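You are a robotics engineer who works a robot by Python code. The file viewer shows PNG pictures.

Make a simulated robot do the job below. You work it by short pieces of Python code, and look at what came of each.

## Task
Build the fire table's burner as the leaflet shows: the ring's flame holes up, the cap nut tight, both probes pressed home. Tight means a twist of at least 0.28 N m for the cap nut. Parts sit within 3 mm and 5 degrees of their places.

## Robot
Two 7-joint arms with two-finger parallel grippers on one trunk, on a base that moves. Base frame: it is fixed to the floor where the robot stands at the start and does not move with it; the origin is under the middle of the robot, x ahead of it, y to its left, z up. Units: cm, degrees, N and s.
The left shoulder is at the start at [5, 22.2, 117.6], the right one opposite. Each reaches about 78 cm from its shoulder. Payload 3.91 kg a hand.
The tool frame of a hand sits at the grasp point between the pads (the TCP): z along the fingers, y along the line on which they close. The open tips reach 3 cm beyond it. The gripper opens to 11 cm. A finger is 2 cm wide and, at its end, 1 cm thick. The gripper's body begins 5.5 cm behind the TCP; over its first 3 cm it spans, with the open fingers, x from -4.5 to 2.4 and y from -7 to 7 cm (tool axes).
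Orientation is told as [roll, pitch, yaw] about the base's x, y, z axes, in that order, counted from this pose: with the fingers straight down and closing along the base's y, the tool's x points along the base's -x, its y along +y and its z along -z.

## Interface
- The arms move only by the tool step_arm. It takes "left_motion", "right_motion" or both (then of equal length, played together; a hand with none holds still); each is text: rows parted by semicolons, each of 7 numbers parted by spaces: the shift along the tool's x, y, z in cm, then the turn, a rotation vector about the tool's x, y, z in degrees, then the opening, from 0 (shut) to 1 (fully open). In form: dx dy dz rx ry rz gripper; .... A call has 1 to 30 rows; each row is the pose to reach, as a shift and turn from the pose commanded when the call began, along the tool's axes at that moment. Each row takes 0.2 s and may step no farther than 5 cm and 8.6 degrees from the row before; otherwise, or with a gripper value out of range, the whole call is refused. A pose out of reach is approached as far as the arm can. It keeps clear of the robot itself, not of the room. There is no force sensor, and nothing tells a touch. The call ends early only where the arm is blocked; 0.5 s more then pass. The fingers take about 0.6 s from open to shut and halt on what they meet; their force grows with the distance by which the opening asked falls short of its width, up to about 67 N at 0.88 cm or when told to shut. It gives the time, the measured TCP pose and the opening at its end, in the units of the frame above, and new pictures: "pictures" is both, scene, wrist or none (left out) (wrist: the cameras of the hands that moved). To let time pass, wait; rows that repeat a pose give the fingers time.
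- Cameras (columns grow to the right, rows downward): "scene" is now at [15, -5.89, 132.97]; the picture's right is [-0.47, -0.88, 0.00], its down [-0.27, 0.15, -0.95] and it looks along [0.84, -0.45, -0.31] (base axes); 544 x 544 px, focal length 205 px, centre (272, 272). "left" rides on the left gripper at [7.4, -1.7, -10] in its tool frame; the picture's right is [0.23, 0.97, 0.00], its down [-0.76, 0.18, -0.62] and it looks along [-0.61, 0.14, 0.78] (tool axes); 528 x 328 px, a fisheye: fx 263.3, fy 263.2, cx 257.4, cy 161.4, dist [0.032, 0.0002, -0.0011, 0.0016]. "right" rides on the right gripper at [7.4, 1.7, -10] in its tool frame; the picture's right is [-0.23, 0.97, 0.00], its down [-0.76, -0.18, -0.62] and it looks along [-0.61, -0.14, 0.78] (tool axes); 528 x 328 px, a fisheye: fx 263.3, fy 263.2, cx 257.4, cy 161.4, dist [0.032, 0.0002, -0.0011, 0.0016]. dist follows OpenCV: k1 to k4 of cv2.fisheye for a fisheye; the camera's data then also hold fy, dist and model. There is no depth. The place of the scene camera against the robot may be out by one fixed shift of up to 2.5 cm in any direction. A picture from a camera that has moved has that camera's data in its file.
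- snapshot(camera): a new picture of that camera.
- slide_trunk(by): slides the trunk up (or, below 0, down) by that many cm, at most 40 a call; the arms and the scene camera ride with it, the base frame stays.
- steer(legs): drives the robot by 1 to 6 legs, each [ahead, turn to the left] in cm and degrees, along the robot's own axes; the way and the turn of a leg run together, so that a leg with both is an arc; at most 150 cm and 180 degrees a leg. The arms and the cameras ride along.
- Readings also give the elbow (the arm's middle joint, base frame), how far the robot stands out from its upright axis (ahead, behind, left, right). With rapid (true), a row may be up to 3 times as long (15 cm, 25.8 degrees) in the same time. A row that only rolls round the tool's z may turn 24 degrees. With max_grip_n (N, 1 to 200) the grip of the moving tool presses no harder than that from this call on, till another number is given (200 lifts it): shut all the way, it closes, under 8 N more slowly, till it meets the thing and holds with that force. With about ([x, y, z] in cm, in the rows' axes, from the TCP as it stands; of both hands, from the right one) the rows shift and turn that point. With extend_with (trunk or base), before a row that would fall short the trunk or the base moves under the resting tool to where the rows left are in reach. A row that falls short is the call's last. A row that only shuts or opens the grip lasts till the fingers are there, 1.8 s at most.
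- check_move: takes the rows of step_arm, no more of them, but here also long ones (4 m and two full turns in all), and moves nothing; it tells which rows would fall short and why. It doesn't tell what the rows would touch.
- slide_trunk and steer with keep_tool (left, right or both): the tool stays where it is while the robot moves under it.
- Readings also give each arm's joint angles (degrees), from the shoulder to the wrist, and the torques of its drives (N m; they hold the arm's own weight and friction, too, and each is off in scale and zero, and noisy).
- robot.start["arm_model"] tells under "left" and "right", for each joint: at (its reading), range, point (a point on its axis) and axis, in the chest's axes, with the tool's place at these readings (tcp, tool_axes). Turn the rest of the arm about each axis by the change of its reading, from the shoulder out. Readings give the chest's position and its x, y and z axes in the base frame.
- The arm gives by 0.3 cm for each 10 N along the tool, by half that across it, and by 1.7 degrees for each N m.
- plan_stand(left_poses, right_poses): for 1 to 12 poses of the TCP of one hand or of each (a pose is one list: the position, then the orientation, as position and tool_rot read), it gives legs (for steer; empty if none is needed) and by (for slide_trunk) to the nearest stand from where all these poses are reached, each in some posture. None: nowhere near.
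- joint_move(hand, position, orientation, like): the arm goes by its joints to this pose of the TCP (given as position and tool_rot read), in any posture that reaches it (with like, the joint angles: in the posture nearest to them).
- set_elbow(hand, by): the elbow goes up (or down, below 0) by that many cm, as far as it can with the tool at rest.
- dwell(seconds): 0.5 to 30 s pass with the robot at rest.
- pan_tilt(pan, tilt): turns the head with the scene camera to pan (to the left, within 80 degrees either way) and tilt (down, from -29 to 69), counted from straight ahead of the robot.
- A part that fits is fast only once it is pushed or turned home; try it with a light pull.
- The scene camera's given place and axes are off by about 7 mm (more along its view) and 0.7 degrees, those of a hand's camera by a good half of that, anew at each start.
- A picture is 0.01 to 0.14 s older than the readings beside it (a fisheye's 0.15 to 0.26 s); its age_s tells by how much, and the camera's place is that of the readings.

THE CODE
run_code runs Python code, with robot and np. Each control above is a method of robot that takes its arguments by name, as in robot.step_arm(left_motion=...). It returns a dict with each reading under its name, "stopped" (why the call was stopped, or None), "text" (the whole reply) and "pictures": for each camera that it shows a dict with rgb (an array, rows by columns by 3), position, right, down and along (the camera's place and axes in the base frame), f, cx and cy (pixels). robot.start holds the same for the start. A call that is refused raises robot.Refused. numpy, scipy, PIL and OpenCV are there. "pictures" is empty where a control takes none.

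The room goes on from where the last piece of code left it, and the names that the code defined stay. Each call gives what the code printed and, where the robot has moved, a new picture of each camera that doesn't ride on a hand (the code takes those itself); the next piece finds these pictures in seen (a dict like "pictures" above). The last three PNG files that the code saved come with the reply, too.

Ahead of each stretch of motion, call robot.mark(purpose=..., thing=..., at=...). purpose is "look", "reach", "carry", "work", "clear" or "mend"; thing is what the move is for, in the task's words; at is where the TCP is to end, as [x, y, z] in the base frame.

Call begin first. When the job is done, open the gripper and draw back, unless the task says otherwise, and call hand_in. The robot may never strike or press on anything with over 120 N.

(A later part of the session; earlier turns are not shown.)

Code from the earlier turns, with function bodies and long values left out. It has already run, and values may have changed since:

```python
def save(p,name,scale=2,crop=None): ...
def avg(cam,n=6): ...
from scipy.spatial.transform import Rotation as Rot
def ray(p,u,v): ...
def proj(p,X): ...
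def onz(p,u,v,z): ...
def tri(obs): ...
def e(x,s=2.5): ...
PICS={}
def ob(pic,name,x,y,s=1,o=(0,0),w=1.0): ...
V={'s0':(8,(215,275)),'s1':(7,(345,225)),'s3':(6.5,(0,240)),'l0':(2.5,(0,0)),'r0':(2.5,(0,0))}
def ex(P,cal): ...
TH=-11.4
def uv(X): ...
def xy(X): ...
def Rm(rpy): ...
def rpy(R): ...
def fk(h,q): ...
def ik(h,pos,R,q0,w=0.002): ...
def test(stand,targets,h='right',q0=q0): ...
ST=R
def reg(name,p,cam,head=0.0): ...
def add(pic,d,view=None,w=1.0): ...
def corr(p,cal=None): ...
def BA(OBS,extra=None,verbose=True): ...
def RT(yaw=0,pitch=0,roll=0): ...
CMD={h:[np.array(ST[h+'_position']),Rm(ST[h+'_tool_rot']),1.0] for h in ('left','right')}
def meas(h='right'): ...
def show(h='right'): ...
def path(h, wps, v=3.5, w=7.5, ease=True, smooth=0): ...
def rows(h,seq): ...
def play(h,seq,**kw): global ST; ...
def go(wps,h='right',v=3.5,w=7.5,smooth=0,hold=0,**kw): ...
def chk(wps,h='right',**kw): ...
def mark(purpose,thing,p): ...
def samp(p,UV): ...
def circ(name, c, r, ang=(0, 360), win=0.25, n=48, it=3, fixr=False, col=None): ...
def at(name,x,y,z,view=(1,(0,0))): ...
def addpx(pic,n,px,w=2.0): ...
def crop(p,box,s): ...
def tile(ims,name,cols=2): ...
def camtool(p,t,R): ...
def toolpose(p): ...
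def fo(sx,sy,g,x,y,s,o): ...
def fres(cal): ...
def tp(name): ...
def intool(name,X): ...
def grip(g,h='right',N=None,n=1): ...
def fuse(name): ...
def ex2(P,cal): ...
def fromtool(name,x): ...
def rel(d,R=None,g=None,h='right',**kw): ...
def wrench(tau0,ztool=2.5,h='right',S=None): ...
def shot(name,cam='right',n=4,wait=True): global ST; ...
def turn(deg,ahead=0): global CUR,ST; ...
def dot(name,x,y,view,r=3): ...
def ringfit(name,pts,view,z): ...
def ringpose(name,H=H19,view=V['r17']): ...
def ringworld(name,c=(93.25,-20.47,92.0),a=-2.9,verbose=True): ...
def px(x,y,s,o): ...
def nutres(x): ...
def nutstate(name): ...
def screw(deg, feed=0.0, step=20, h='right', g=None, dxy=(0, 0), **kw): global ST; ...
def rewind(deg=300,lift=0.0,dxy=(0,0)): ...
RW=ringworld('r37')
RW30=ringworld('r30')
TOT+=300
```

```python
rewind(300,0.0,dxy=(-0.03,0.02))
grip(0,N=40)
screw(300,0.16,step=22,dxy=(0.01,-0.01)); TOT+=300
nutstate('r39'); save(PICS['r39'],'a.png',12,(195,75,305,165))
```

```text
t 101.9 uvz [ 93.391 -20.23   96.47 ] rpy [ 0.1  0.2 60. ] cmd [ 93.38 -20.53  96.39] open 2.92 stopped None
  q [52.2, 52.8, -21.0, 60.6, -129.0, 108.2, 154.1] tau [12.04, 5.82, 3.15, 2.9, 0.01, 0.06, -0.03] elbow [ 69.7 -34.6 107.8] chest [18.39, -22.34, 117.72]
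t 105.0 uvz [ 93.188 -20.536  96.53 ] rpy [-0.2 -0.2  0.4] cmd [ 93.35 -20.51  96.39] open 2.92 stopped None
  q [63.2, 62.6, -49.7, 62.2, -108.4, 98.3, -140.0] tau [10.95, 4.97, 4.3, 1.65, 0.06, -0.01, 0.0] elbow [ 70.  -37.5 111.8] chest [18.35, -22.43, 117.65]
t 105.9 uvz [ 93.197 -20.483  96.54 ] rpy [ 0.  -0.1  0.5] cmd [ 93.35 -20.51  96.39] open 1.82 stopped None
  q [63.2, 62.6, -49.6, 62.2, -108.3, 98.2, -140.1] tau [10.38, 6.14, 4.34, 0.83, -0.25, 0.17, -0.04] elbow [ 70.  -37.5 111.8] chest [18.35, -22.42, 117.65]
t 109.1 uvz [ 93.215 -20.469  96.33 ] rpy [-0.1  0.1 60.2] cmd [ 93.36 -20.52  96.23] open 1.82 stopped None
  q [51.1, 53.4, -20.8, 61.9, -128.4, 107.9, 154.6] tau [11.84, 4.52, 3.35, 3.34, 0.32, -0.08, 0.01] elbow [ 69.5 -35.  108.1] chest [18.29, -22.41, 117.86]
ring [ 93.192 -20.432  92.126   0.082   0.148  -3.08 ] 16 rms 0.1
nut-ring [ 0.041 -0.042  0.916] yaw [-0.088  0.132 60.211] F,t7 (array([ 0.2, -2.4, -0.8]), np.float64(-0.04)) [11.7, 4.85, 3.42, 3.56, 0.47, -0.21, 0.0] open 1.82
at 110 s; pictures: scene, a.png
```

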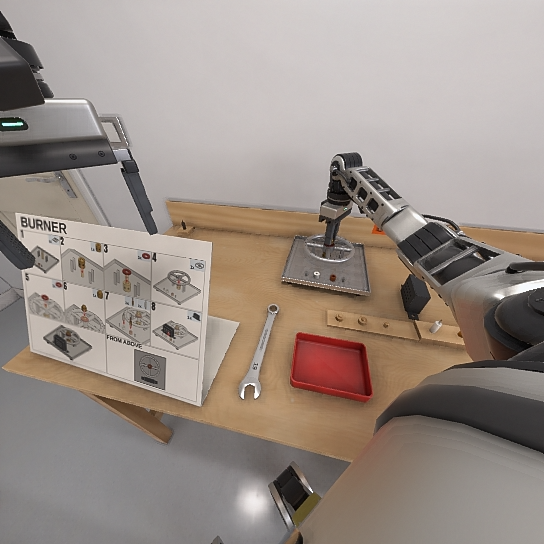

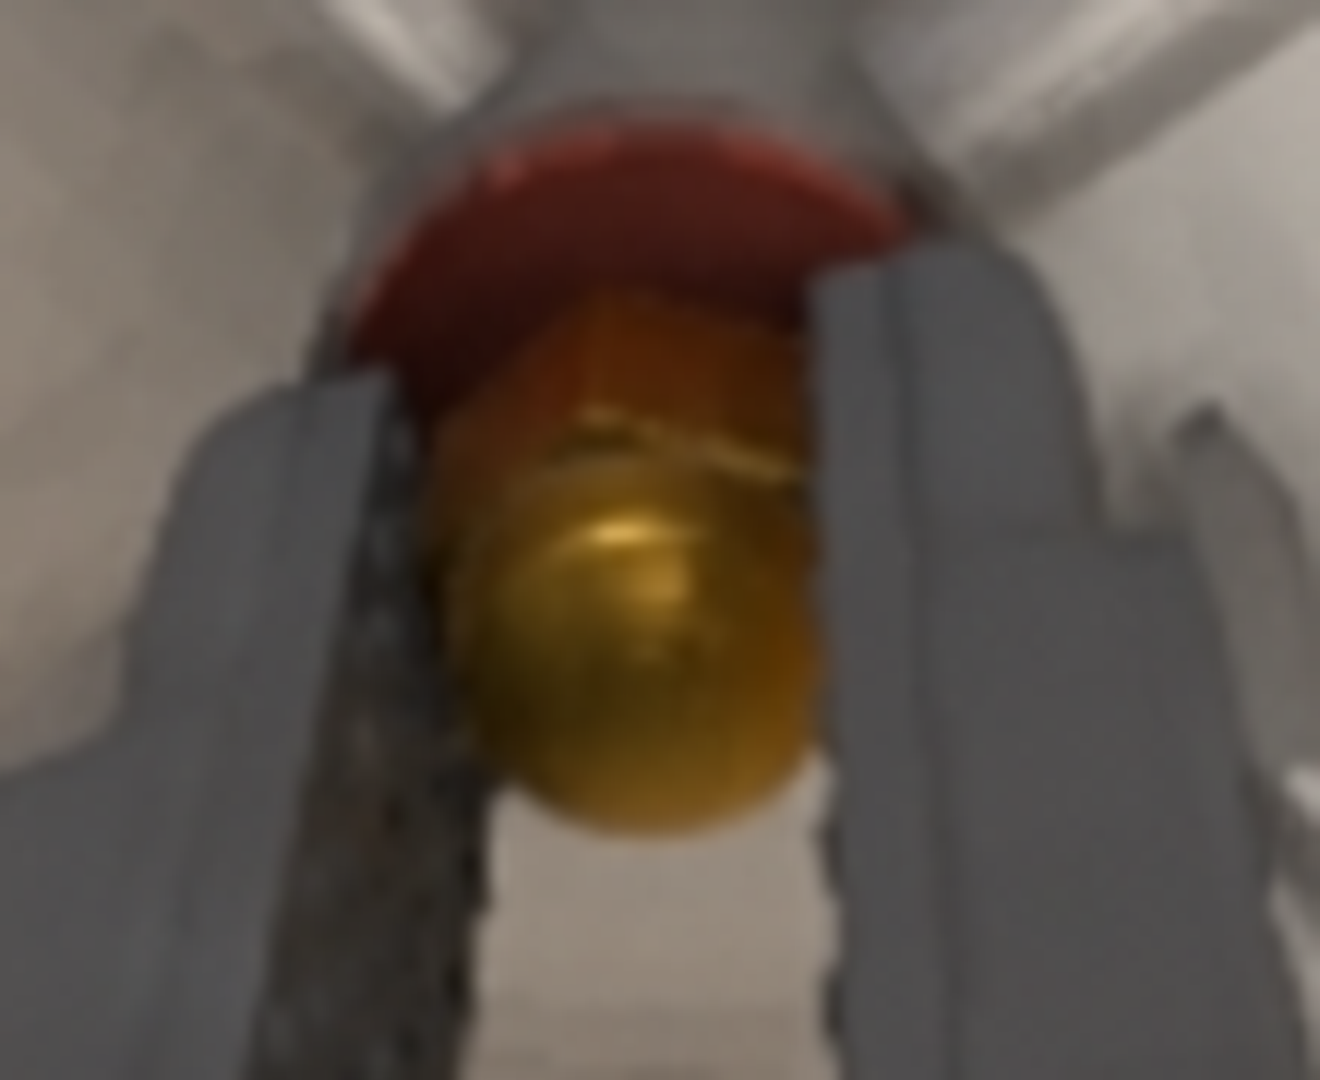

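```python
rewind(300,0.0,dxy=(-0.01,0.0))
grip(0,N=40)
_show=show
def brief(h='right'): print(TOT,'yaw',meas()[1][2].round(1),'cmd',rpy(Rot.from_euler('z',-TH,degrees=True).as_matrix()@CMD[h][1])[2].round(1),'q7',ST['right_joint angles'][6],'tau',ST['right_joint torques'],'open',ST['right_opening'],ST['clock'])
show=brief
for dg in [180,40,40,40]:
    TOT+=dg; screw(dg,0.175*dg/360,step=20)
    if abs(ST['right_joint torques'][6])>0.12: break
show=_show
nutstate('r40'); save(PICS['r40'],'a.png',12,(195,75,305,165))
```

```text
t 110.2 uvz [ 93.342 -20.342  96.35 ] rpy [-0.1  0.1 60.2] cmd [ 93.36 -20.52  96.23] open 2.88 stopped None
  q [51.1, 53.3, -20.8, 61.9, -128.4, 107.9, 154.7] tau [12.0, 6.07, 3.31, 2.71, 0.02, 0.08, -0.03] elbow [ 69.6 -34.8 107.6] chest [18.29, -22.39, 117.86]
t 113.3 uvz [ 93.272 -20.499  96.35 ] rpy [ 0.  -0.2  0.5] cmd [ 93.35 -20.52  96.23] open 2.88 stopped None
  q [63.2, 62.8, -50.0, 62.5, -108.1, 97.9, -139.8] tau [11.55, 3.88, 4.33, 1.08, -0.02, 0.14, 0.03] elbow [ 70.2 -37.5 111.9] chest [18.2, -22.4, 117.46]
t 114.0 uvz [ 93.248 -20.585  96.37 ] rpy [ 0.  -0.2  0.5] cmd [ 93.35 -20.52  96.23] open 1.8 stopped None
  q [63.3, 62.7, -50.0, 62.4, -108.2, 97.9, -139.9] tau [10.99, 4.64, 4.26, 1.2, -0.02, 0.06, 0.0] elbow [ 70.3 -37.7 112. ] chest [18.19, -22.4, 117.46]
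1104 yaw -179.6 cmd -180.0 q7 37.2 tau [9.63, 5.76, 3.31, 1.39, -0.21, 0.28, -0.03] open 1.8 116.3
1144 yaw 140.2 cmd 140.0 q7 77.1 tau [9.15, 5.22, 3.2, 1.76, 0.03, 0.62, 0.05] open 1.8 117.1
1184 yaw 99.9 cmd 100.0 q7 115.7 tau [9.06, 4.82, 2.93, 2.55, 0.15, 0.04, 0.05] open 1.8 118.0
1224 yaw 60.4 cmd 60.0 q7 154.5 tau [9.85, 4.52, 3.16, 3.04, 0.15, 0.09, 0.04] open 1.8 118.8
ring [ 93.253 -20.526  92.058   0.015   0.182  -3.094] 16 rms 0.11
nut-ring [ 0.044 -0.036  0.852] yaw [-0.137 -0.007 60.226] F,t7 (array([ 0.6, -1. ,  1.7]), np.float64(-0.02)) [10.42, 4.68, 2.89, 2.76, 0.27, 0.04, 0.02] open 1.8
at 119 s; pictures: scene, a.png
```

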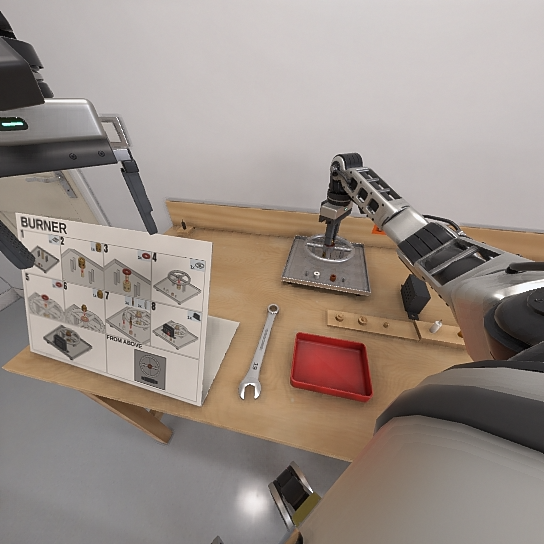

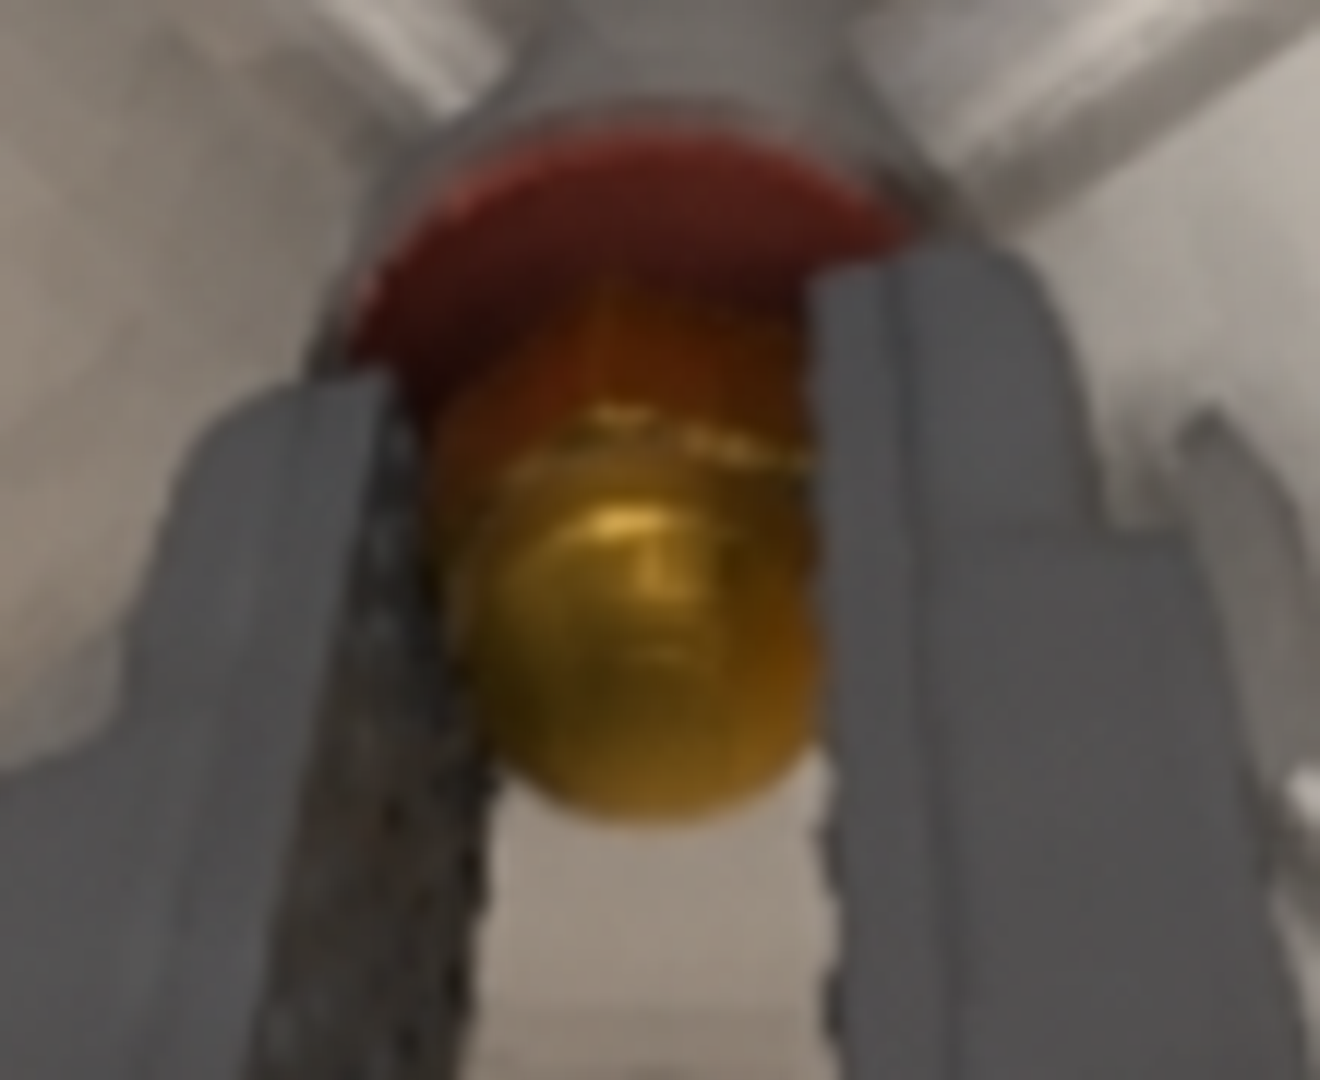

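```python
rewind(300,-0.05,dxy=(0.0,0.0))
grip(0,N=40)
show=brief
for dg in [40]+[20]*13:
    TOT+=dg; screw(dg,0.175*dg/360,step=20)
    if abs(ST['right_joint torques'][6])>0.12: break
show=_show
nutstate('r41'); save(PICS['r41'],'a.png',12,(195,75,305,165))
```

```text
t 120.3 uvz [ 93.307 -20.42   96.09 ] rpy [-0.1  0.  60.2] cmd [ 93.35  -20.52   96.084] open 2.91 stopped None
  q [50.7, 53.4, -20.8, 62.0, -128.2, 107.6, 154.7] tau [11.58, 6.23, 3.4, 3.16, 0.02, 0.05, -0.02] elbow [ 69.5 -35.  107.7] chest [18.33, -22.43, 117.71]
t 123.7 uvz [ 93.191 -20.505  96.03 ] rpy [-0.1  0.2  0.4] cmd [ 93.35  -20.52   96.034] open 2.91 stopped None
  q [63.8, 62.8, -51.5, 61.9, -107.3, 97.5, -140.0] tau [10.65, 4.9, 4.31, 1.54, 0.05, -0.02, 0.04] elbow [ 69.8 -37.6 112. ] chest [18.37, -22.3, 117.43]
t 124.4 uvz [ 93.158 -20.593  96.04 ] rpy [-0.1  0.2  0.5] cmd [ 93.35  -20.52   96.034] open 1.83 stopped None
  q [63.9, 62.7, -51.5, 61.9, -107.3, 97.5, -140.0] tau [10.52, 5.92, 4.27, 0.98, -0.27, 0.14, 0.03] elbow [ 70.5 -37.4 112.3] chest [18.37, -22.29, 117.43]
1264 yaw -39.4 cmd -40.0 q7 -101.0 tau [10.72, 7.13, 4.2, 1.05, -0.48, 0.21, 0.04] open 1.83 125.2
1284 yaw -59.7 cmd -60.0 q7 -81.0 tau [10.9, 7.08, 3.98, 0.25, -0.65, 0.32, 0.05] open 1.83 125.8
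1304 yaw -79.7 cmd -80.0 q7 -61.2 tau [10.23, 7.45, 3.97, 0.86, -0.61, 0.47, 0.07] open 1.83 126.4
1324 yaw -99.6 cmd -100.0 q7 -41.3 tau [9.87, 7.51, 3.78, 1.18, -0.42, 0.78, 0.05] open 1.83 127.0
1344 yaw -119.6 cmd -120.0 q7 -21.6 tau [10.21, 7.33, 3.57, 1.03, -0.3, 0.96, 0.08] open 1.83 127.6
1364 yaw -139.9 cmd -140.0 q7 -1.4 tau [9.73, 7.17, 3.8, 1.57, 0.03, 0.98, 0.11] open 1.83 128.4
1384 yaw -159.6 cmd -160.0 q7 18.1 tau [9.89, 6.54, 3.99, 1.15, 0.01, 1.02, 0.16] open 1.83 129.0
ring [ 93.323 -20.501  92.081   0.156  -0.07   -3.671] 15 rms 0.1
nut-ring [0.124 0.07  0.612] yaw [  -0.1      0.498 -159.782] F,t7 (array([ 3.4,  2.9, -1.2]), np.float64(0.05)) [10.39, 6.7, 3.7, 1.35, 0.0, 1.04, 0.09] open 1.83
at 129 s; pictures: scene, a.png
```

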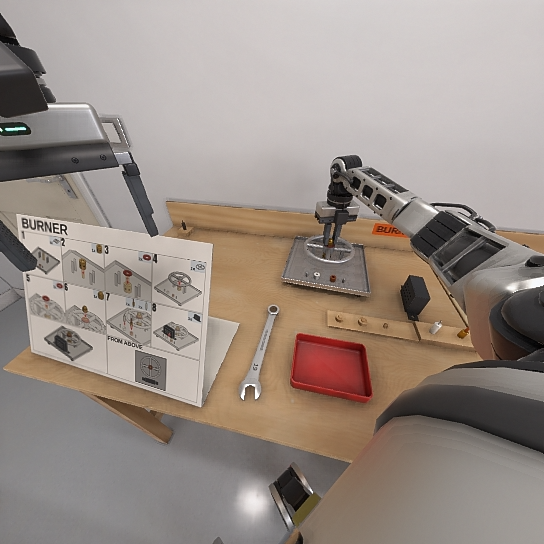

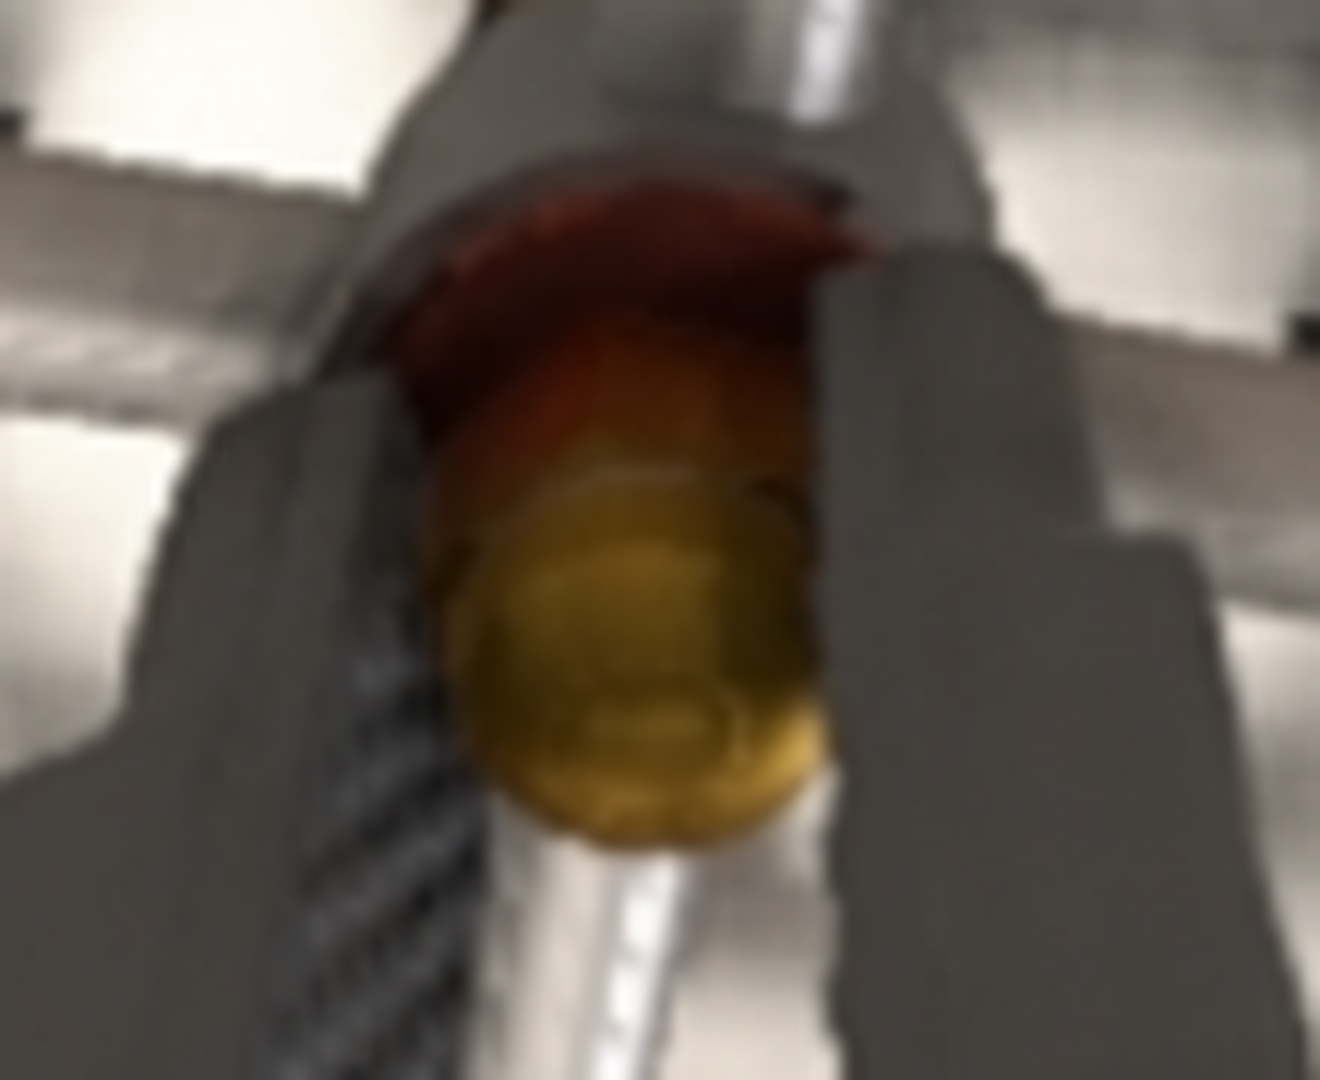

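```python
show=brief
first=True
for dg in [10]*8:
    TOT+=dg; screw(dg,0.0,step=10,dxy=(0.05,0.04) if first else (0,0)); first=False
    if abs(ST['right_joint torques'][6])>0.42: break
show=_show
nutstate('r42'); save(PICS['r42'],'a.png',5,(130,0,410,200))
```

```text
1394 yaw -169.4 cmd -170.0 q7 27.5 tau [11.47, 5.25, 4.4, 2.35, 0.35, 0.46, 0.18] open 1.83 130.0
1404 yaw -179.5 cmd -180.0 q7 37.6 tau [11.41, 4.86, 4.15, 2.72, 0.56, 0.46, 0.21] open 1.83 130.5
1414 yaw 170.4 cmd 170.0 q7 47.5 tau [11.7, 4.47, 4.24, 3.3, 0.69, 0.13, 0.2] open 1.83 131.1
1424 yaw 160.7 cmd 160.0 q7 57.1 tau [11.5, 3.93, 4.23, 3.28, 0.61, 0.39, 0.28] open 1.83 131.6
1434 yaw 151.0 cmd 150.0 q7 66.5 tau [11.38, 3.94, 3.8, 2.7, 0.68, 0.24, 0.31] open 1.84 132.1
1444 yaw 141.0 cmd 140.0 q7 76.4 tau [11.06, 3.84, 3.95, 2.91, 0.57, 0.4, 0.38] open 1.84 132.6
1454 yaw 131.2 cmd 130.0 q7 86.1 tau [11.22, 5.76, 4.2, 3.02, 0.53, 0.39, 0.42] open 1.84 133.2
1464 yaw 121.1 cmd 120.0 q7 96.0 tau [10.72, 4.36, 3.86, 3.16, 0.94, 0.22, 0.43] open 1.83 133.8
ring [ 93.328 -20.47   92.085   0.002   0.212  -4.173] 15 rms 0.12
nut-ring [ 0.064 -0.042  0.617] yaw [ -0.159   0.315 120.723] F,t7 (array([ 3. , -2.3, -0.6]), np.float64(0.25)) [11.32, 3.79, 3.71, 2.9, 0.82, 0.28, 0.29] open 1.83
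at 134 s; pictures: scene, a.png
```

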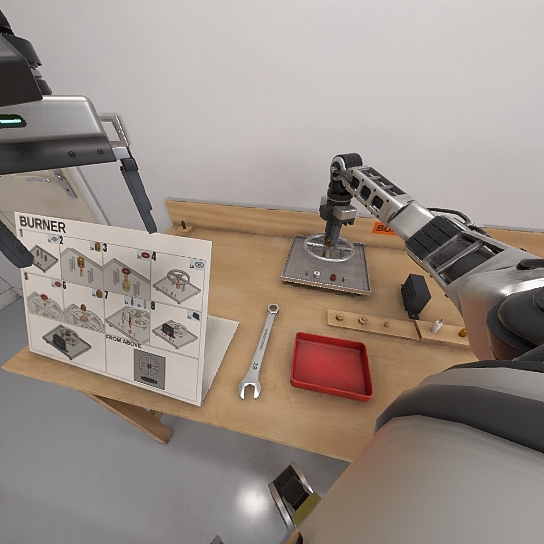

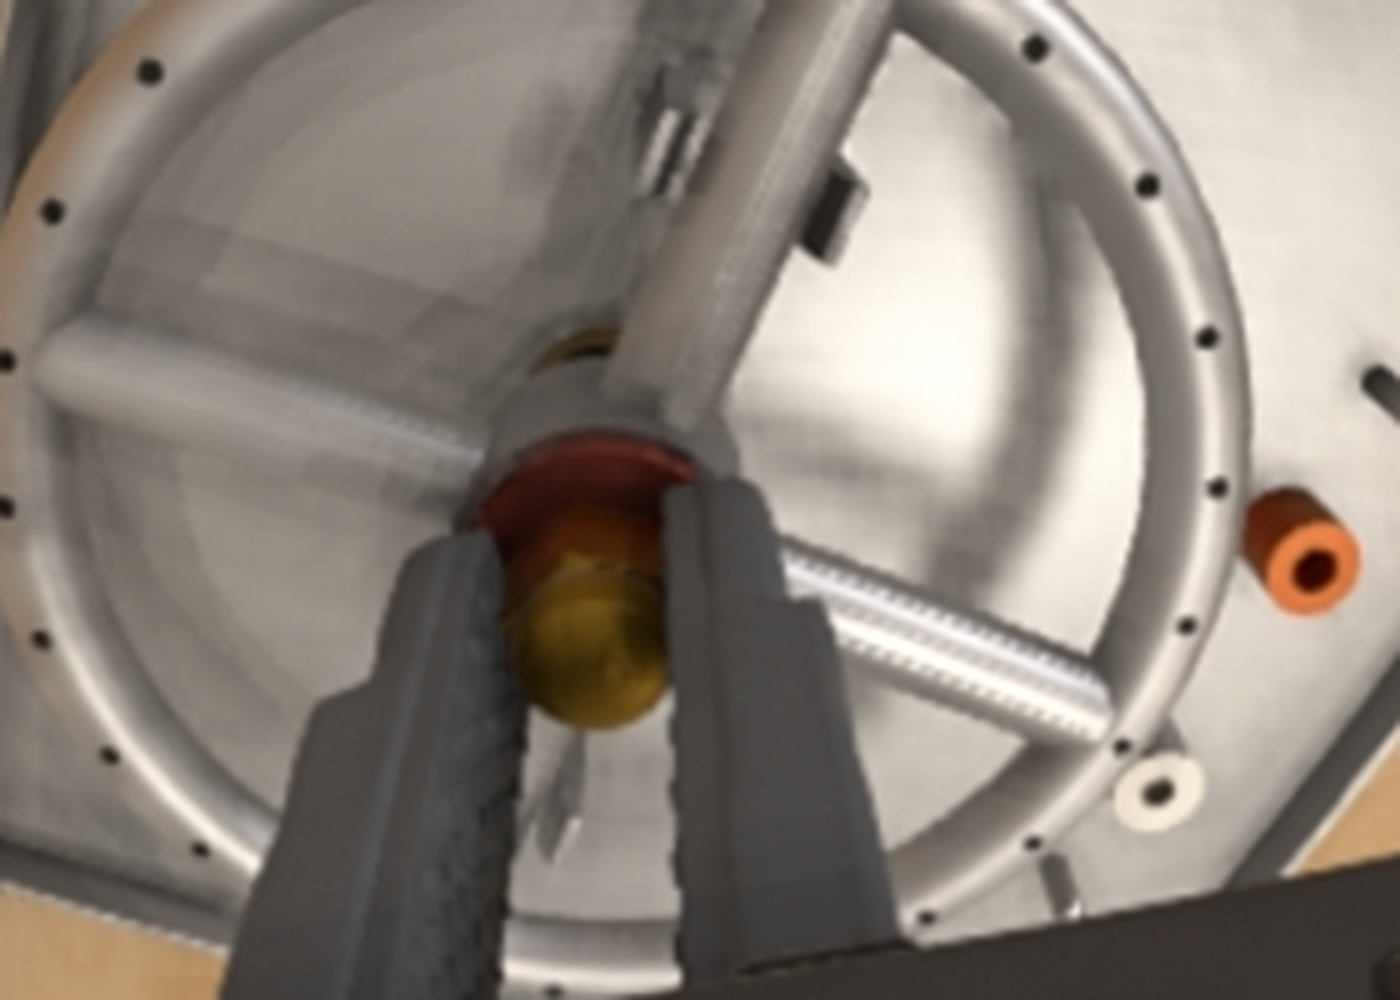

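```python
show=brief
TOT+=14; screw(14,0.0,step=7,dxy=(0.03,-0.02))
show=_show
nutstate('r43')
V['r42']=(5,(130,0))
print('bsock',circ('r42',at('r42',1313,568,88.6,V['r42']),0.35,win=0.15),circ('r42',at('r42',1313,568,88.6,V['r42']),0.8,win=0.15,ang=(100,280)))
print('wsock',circ('r42',at('r42',1158,792,88.6,V['r42']),0.3,win=0.15))
print('r23 bsock',circ('r23',at('r23',82,171,88.6,V['r17']),0.35,win=0.15))
print('r36 wsock',circ('r36',at('r36',987,59,88.6,(2.5,(0,0))),0.3,win=0.15))
```

```text
1478 yaw 106.7 cmd 106.0 q7 109.9 tau [11.38, 5.67, 3.64, 2.09, -0.06, 0.13, 0.2] open 1.96 135.4
ring [ 93.287 -20.541  92.087   0.088   0.22   -4.135] 16 rms 0.23
nut-ring [0.007 0.064 0.626] yaw [  0.051   0.137 106.589] F,t7 (array([-0. ,  0.6, -0.6]), np.float64(0.12)) [11.29, 5.82, 3.71, 2.32, -0.07, 0.13, 0.16] open 1.96
bsock (array([ 82.075, -22.179,  88.6  ]), np.float64(0.395), 0.008, array([392.55 , 113.768])) (array([ 82.127, -22.196,  88.6  ]), np.float64(0.863), 0.02, array([392.178, 113.392]))
wsock (array([ 82.376, -17.374,  88.6  ]), np.float64(0.287), 0.012, array([361.295, 158.05 ]))
r23 bsock (array([ 82.212, -22.249,  88.6  ]), np.float64(0.399), 0.005, array([109.876,  42.484]))
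r36 wsock (array([ 82.372, -17.395,  88.6  ]), np.float64(0.307), 0.005, array([394.639,  23.22 ]))
at 136 s; pictures: scene
```

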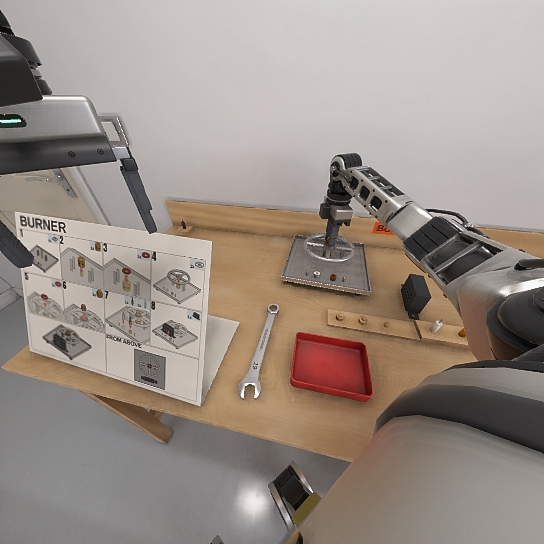

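```python
mark('clear','cap nut',[93.3,-20.5,99.5])
grip(3.0)
shot('r44'); RW=ringworld('r44'); save(PICS['r44'],'a.png',12,(195,75,305,165))
tile([crop(PICS['r2'],(80,80,175,140),7),crop(PICS['r3'],(35,115,140,180),6.5),crop(PICS['r31'],(145,100,205,165),7),crop(PICS['r16'],(5,145,65,215),6.5)],'b.png')
```

```text
t 136.5 uvz [ 93.341 -20.536  96.05 ] rpy [  0.1   0.2 106.1] cmd [ 93.43  -20.5    95.956] open 3.07 stopped None
  q [53.3, 56.1, -28.0, 61.6, -122.6, 105.1, 110.5] tau [11.13, 5.37, 3.78, 2.48, -0.01, 0.06, 0.04] elbow [ 69.7 -35.9 108.6] chest [18.22, -22.41, 117.47]
ring [ 93.315 -20.587  92.082   0.085   0.171  -4.111] 15 rms 0.11
at 137 s; pictures: scene, a.png, b.png
```

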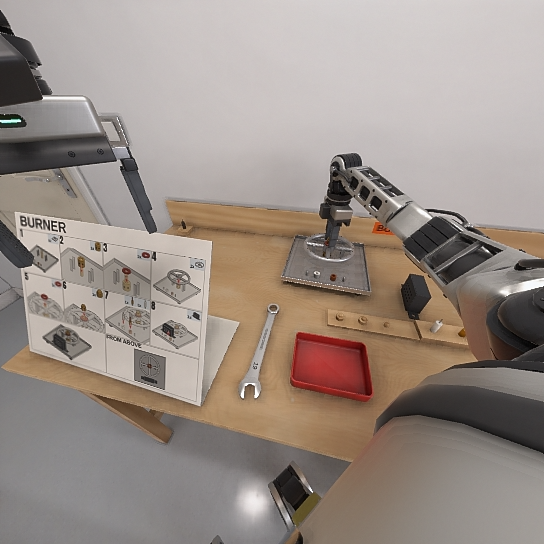

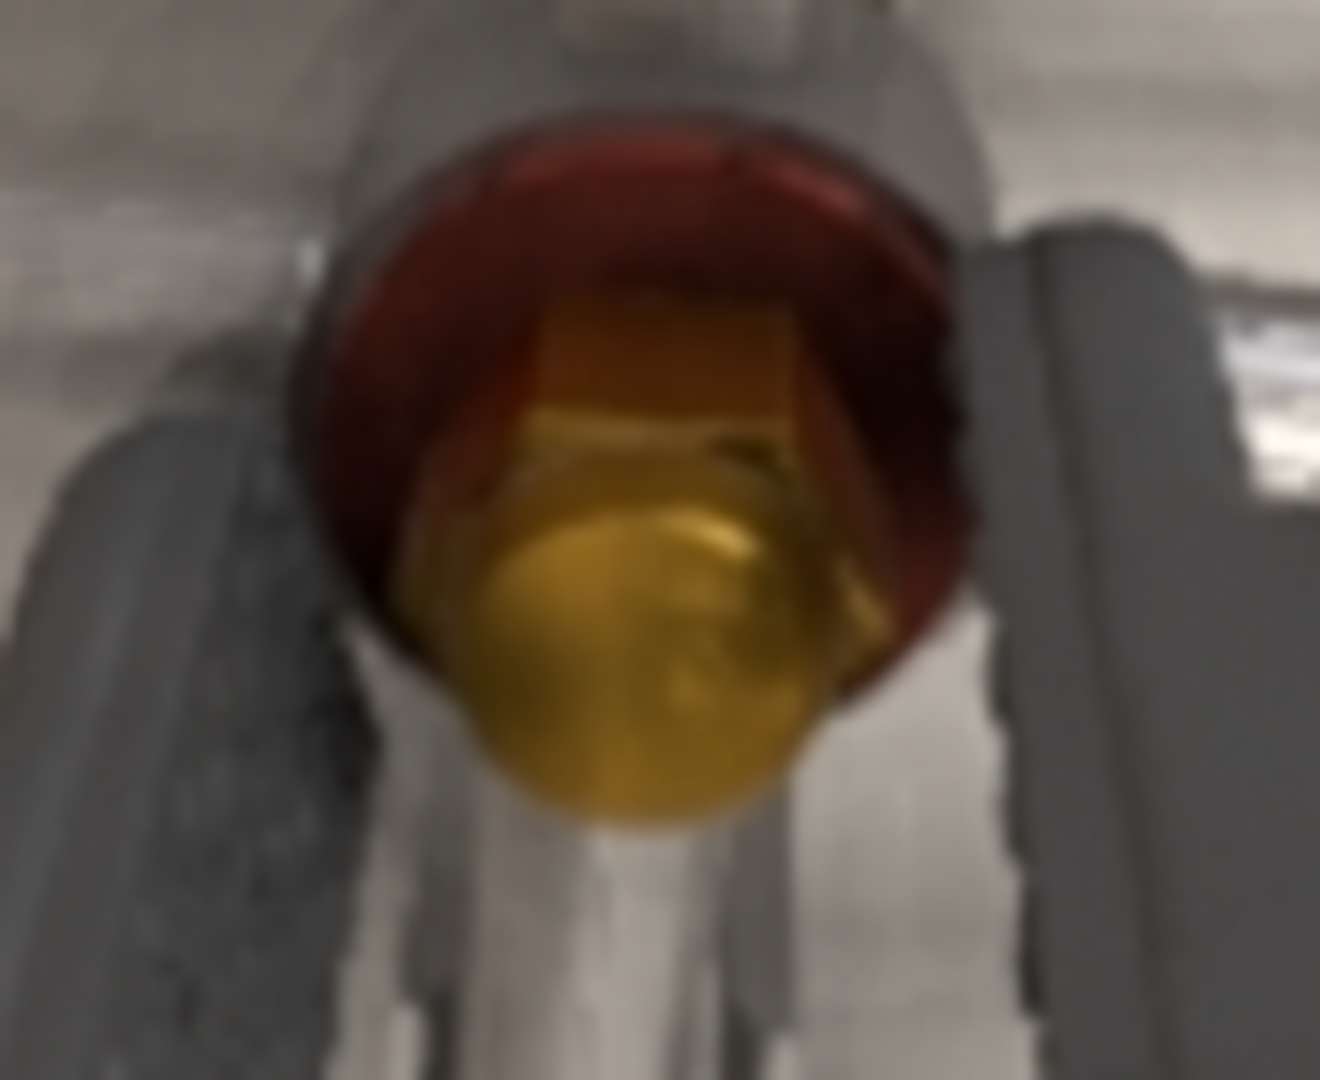

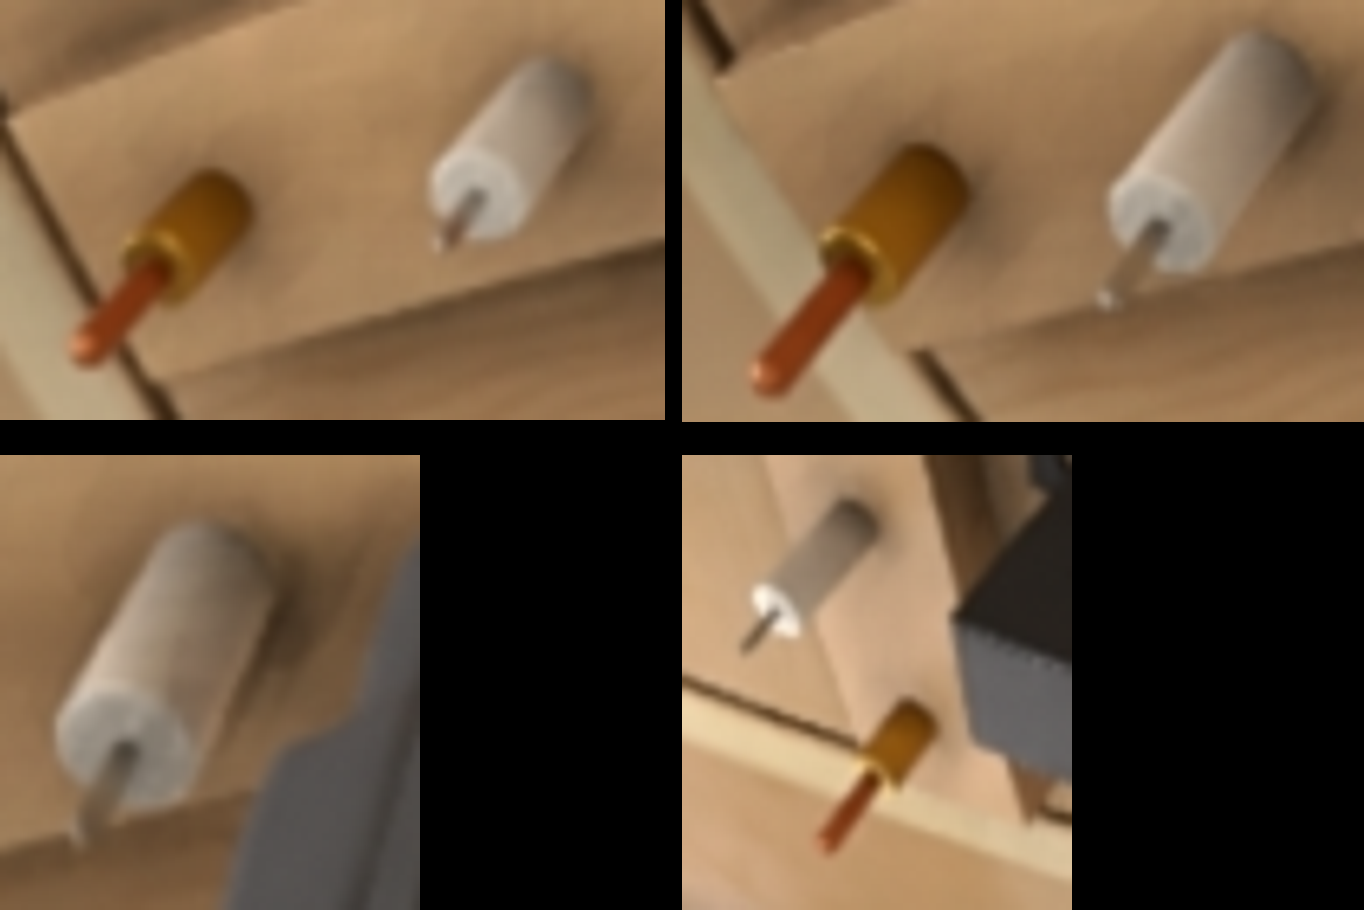

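```python
def T3(l): 
    X,r=tri([(corr(PICS[k]),*p_) for k,p_ in l]); return uv(X),r
v2=(7,(80,80));v3=(6.5,(35,115));v31=(7,(145,100));v16=(6.5,(5,145))
print('white top',T3([('r2',px(477,195,*v2)),('r3',px(1161-682,223,*v3)),('r31',px(124,747-455,*v31)),('r16',px(776-682,610-455,*v16))]))
print('white base',T3([('r2',px(551,99,*v2)),('r3',px(1266-682,80,*v3)),('r31',px(217,575-455,*v31)),('r16',px(853-682,522-455,*v16))]))
print('brass top',T3([('r2',px(157,268,*v2)),('r3',px(858-682,266,*v3)),('r16',px(877-682,773-455,*v16))]))
print('brass base',T3([('r2',px(216,206,*v2)),('r3',px(929-682,184,*v3)),('r16',px(913-682,722-455,*v16))]))
print('brass tip',T3([('r2',px(86,348,*v2)),('r3',px(768-682,378,*v3)),('r16',px(827-682,843-455,*v16))]))
def rollpath(wps,h='right',v=3.5):
    # wps: (uvz, yaw unwrapped, opening); first entry is the start; rows with roll up to 8.4 deg
    L=[0]
    for a,b in zip(wps,wps[1:]): L.append(L[-1]+max(np.linalg.norm(np.subtract(b[0],a[0]))/v,abs(b[1]-a[1])/8.4,1e-3))
    n=int(np.ceil(L[-1])); out=[]
    for t in np.linspace(0,L[-1],n+1)[1:]:
        p=np.array([np.interp(t,L,[w[0][j] for w in wps]) for j in range(3)])
        out.append((xy(p),RT(np.interp(t,L,[w[1] for w in wps])),np.interp(t,L,[w[2] for w in wps])/11))
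    return out
# does a roll of 20 deg per row go together with a shift?
try: print(robot.check_move(right_motion='0 0 -1.5 0 0 -20 0.28; 0 0 -3 0 0 -40 0.28')['text'])
except Exception as ex_: print(ex_)
test((22.2,-18.4,46.3,117.6),{'w':([69.25,-45.1,90.1],0),'b':([69.1,-50.9,90.1],0),'bhi':([69.1,-50.9,95],0)},q0=np.array([34,126,-76,127,-83,45,-130.]))
```

```text
white top (array([ 69.162, -44.967,  89.64 ]), [[0.0, 0.2], [-0.5, -0.4], [0.7, -0.0], [0.0, 0.1]])
white base (array([ 69.153, -44.918,  86.75 ]), [[0.1, 0.2], [-0.1, -0.6], [-0.2, 0.6], [-0.0, -0.2]])
brass top (array([ 69.145, -50.999,  88.52 ]), [[0.4, 0.2], [-0.2, -0.4], [-0.0, 0.2]])
brass base (array([ 69.125, -50.901,  86.8  ]), [[-0.0, 0.5], [-0.4, -0.2], [-0.0, -0.4]])
brass tip (array([ 69.139, -50.97 ,  90.72 ]), [[0.3, 0.3], [-0.3, -0.4], [-0.0, 0.0]])
every row is in reach
  w [  37.  128.  -87.  121.  -80.   40. -145.] 0.0 [ 53. -54. 131.]
  b [  44.  131.  -96.  114.  -74.   41. -160.] 0.0 [ 50. -56. 130.]
  bhi [  47.  138.  -90.  116.  -70.   51. -163.] 0.0 [ 47. -56. 132.]
at 137 s; pictures: scene
```

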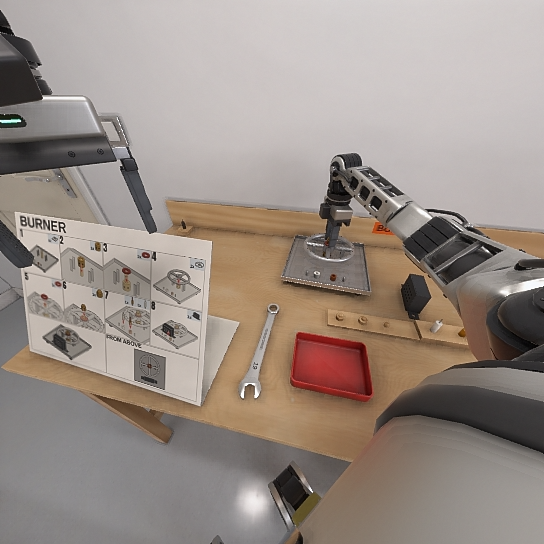

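```python
def flow(wps,h='right',v=3.5,wz=21,smooth=0.6,**kw):
    # wps: (uvz, yaw change so far in deg (ccw from above), opening cm)
    global ST
    p0,Ra,g0=CMD[h]; W=[(uv(p0),0,g0*11)]+[(np.array(p,float),y,g) for p,y,g in wps]
    L=[0]
    for a,b in zip(W,W[1:]): L.append(L[-1]+max(np.linalg.norm(b[0]-a[0])/v,abs(b[1]-a[1])/wz,1e-3))
    n=int(np.ceil(L[-1]+1.5)); wt=np.ones(n); wt[0]=.5; wt[-1]=.35; wt[-2]=.7
    out=[];txt=[]
    for t in np.cumsum(wt)/wt.sum()*L[-1]:
        k=max(0,min(smooth,t,L[-1]-t)); tt=np.linspace(t-k,t+k,9)
        p=xy([np.interp(tt,L,[w[0][j] for w in W]).mean() for j in range(3)]); y=np.interp(t,L,[w[1] for w in W]); g=np.interp(t,L,[w[2] for w in W])/11
        txt.append(' '.join('%.4f'%x for x in [*(Ra.T@(p-p0)),0,0,-y,g]))
    txt='; '.join(txt); c=robot.check_move(**{h+'_motion':txt})['text']; print(n,c)
    if 'every row' not in c: return
    ST=robot.step_arm(**{h+'_motion':txt},pictures='none',**kw)
    CMD[h]=[p,Ra@Rot.from_euler('z',-y,degrees=True).as_matrix(),g]
    if ST['stopped']: print(ST['text'])
    show(h)
mark('reach','white probe',[69.2,-44.95,90.2])
flow([([93.4,-20.5,99.6],0,3.0),([71,-43.5,98.5],240,2.8),([69.2,-44.9,93.6],254,2.6)])
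shot('r45'); print(tp('r45')); save(PICS['r45'],'a.png',7,(150,30,350,190))
```

```text
16 every row is in reach
Traceback (most recent call last):
  File "code71", line 21, in <module>
    flow([([93.4,-20.5,99.6],0,3.0),([71,-43.5,98.5],240,2.8),([69.2,-44.9,93.6],254,2.6)])
    ~~~~^^^^^^^^^^^^^^^^^^^^^^^^^^^^^^^^^^^^^^^^^^^^^^^^^^^^^^^^^^^^^^^^^^^^^^^^^^^^^^^^^^^
  File "code71", line 16, in flow
    ST=robot.step_arm(**{h+'_motion':txt},pictures='none',**kw)
Refused: row 3 steps farther than a row can; nothing moved
at 137 s; pictures: scene
```

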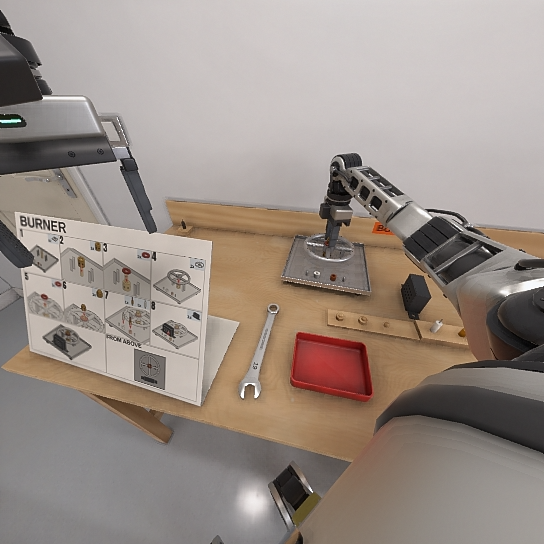

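```python
flow([([93.4,-20.5,99.4],0,3.0),([93.4,-20.5,100.4],20,3.0),([71,-43.5,98.5],236,2.8),([69.2,-44.9,93.6],254,2.6)],v=2.8,wz=19,smooth=0.4,rapid=True)
shot('r45'); print(tp('r45')); save(PICS['r45'],'a.png',7,(150,30,350,190))
```

```text
18 every row is in reach
t 141.2 uvz [ 69.266 -44.976  93.75 ] rpy [ 0.1 -0.2  0.2] cmd [ 69.2 -44.9  93.6] open 2.66 stopped None
  q [54.3, 132.5, -88.8, 122.7, -82.5, 55.7, -145.6] tau [-2.38, 5.63, 4.06, -1.01, 0.09, 0.13, 0.04] elbow [ 48.1 -56.8 128.4] chest [18.34, -22.32, 117.54]
(array([ 69.256, -44.984,  93.779]), array([ 0.115, -0.173,  0.202]))
at 142 s; pictures: scene, a.png
```

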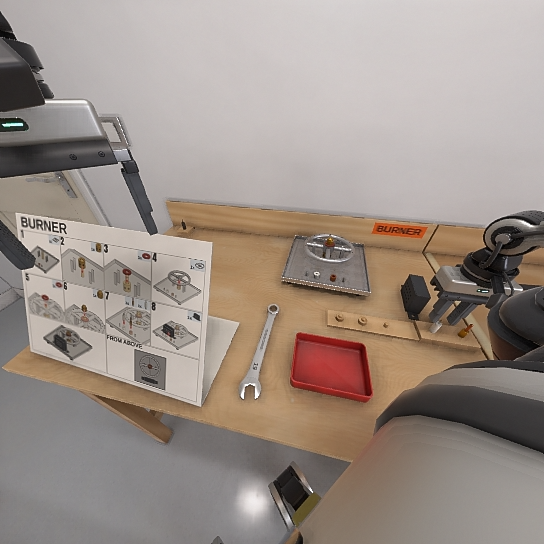

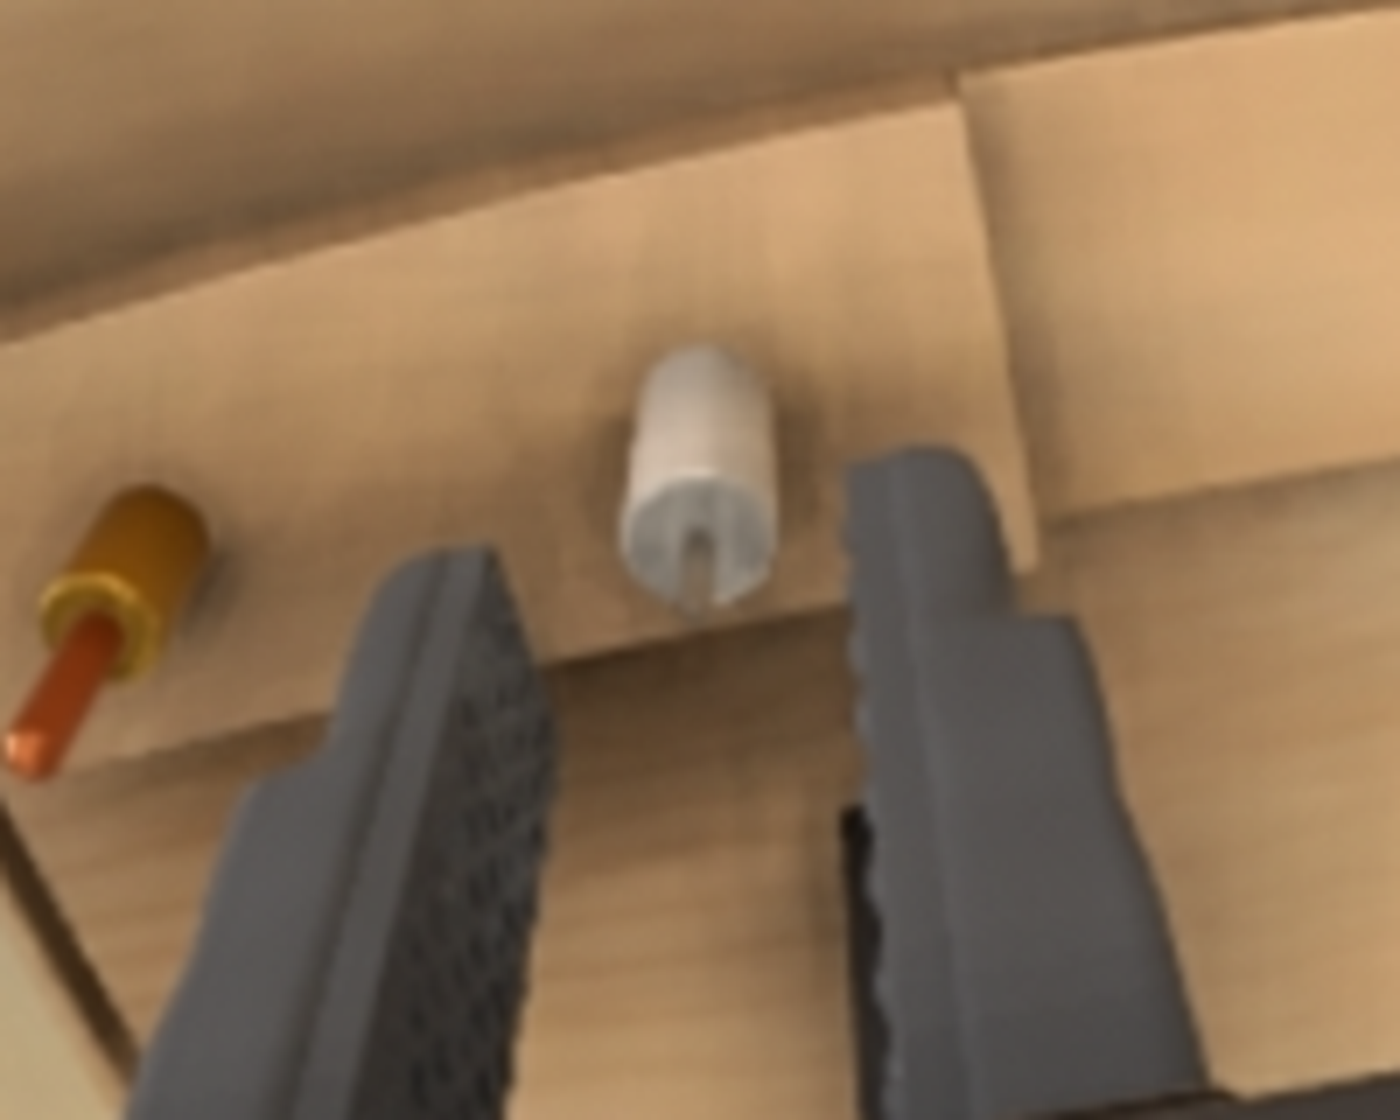

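```python
vw=(7,(150,30))
o=circ('r45',at('r45',698,541,89.64,vw),0.6,win=0.12); print(o,intool('r45',o[0]))
ob_=circ('r45',[69.16,-44.95,86.75],0.6,win=0.15,ang=(110,250),fixr=True); print(ob_)
t_,r_=tp('r45'); d=o[0][:2]-t_[:2]; print(d)
rel([0.7*d[0],0.7*d[1],90.4-t_[2]],v=1.6,g=2.1)
grip(0,N=30)
shot('r46'); print(tp('r46')); show(); save(PICS['r46'],'a.png',12,(195,75,305,165))
```

```text
(array([ 69.256, -44.984,  89.64 ]), np.float64(0.64), 0.042, array([249.348, 107.254])) [ 0.012 -0.008  4.138]
(array([ 69.173, -45.012,  86.75 ]), 0.6, 0.037, array([249.628,  87.518]))
[0. 0.]
t 143.2 uvz [ 69.261 -44.998  90.3  ] rpy [ 0.1 -0.2  0.2] cmd [ 69.2   -44.9    90.221] open 2.03 stopped None
  q [53.4, 128.2, -94.3, 121.1, -86.7, 49.9, -143.0] tau [-1.67, 6.22, 3.81, -0.65, 0.08, 0.09, -0.01] elbow [ 50.  -56.6 127.9] chest [18.35, -22.33, 117.54]
t 144.2 uvz [ 69.251 -45.     90.31 ] rpy [ 0.1 -0.2  0.2] cmd [ 69.2   -44.9    90.221] open 1.15 stopped None
  q [53.4, 128.2, -94.3, 121.1, -86.8, 49.9, -143.0] tau [-1.59, 5.64, 3.71, -0.96, 0.03, 0.06, 0.01] elbow [ 50.  -56.6 127.9] chest [18.34, -22.33, 117.54]
(array([ 69.281, -45.   ,  90.277]), array([ 0.098, -0.163,  0.179]))
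t 144.7 uvz [ 69.261 -44.998  90.3  ] rpy [ 0.1 -0.2  0.2] cmd [ 69.2   -44.9    90.221] open 1.15 stopped None
  q [53.4, 128.2, -94.3, 121.1, -86.8, 49.9, -143.0] tau [-1.56, 5.75, 3.74, -0.89, 0.04, 0.05, 0.01] elbow [ 50.  -56.6 127.9] chest [18.34, -22.33, 117.54]
at 145 s; pictures: scene, a.png
```

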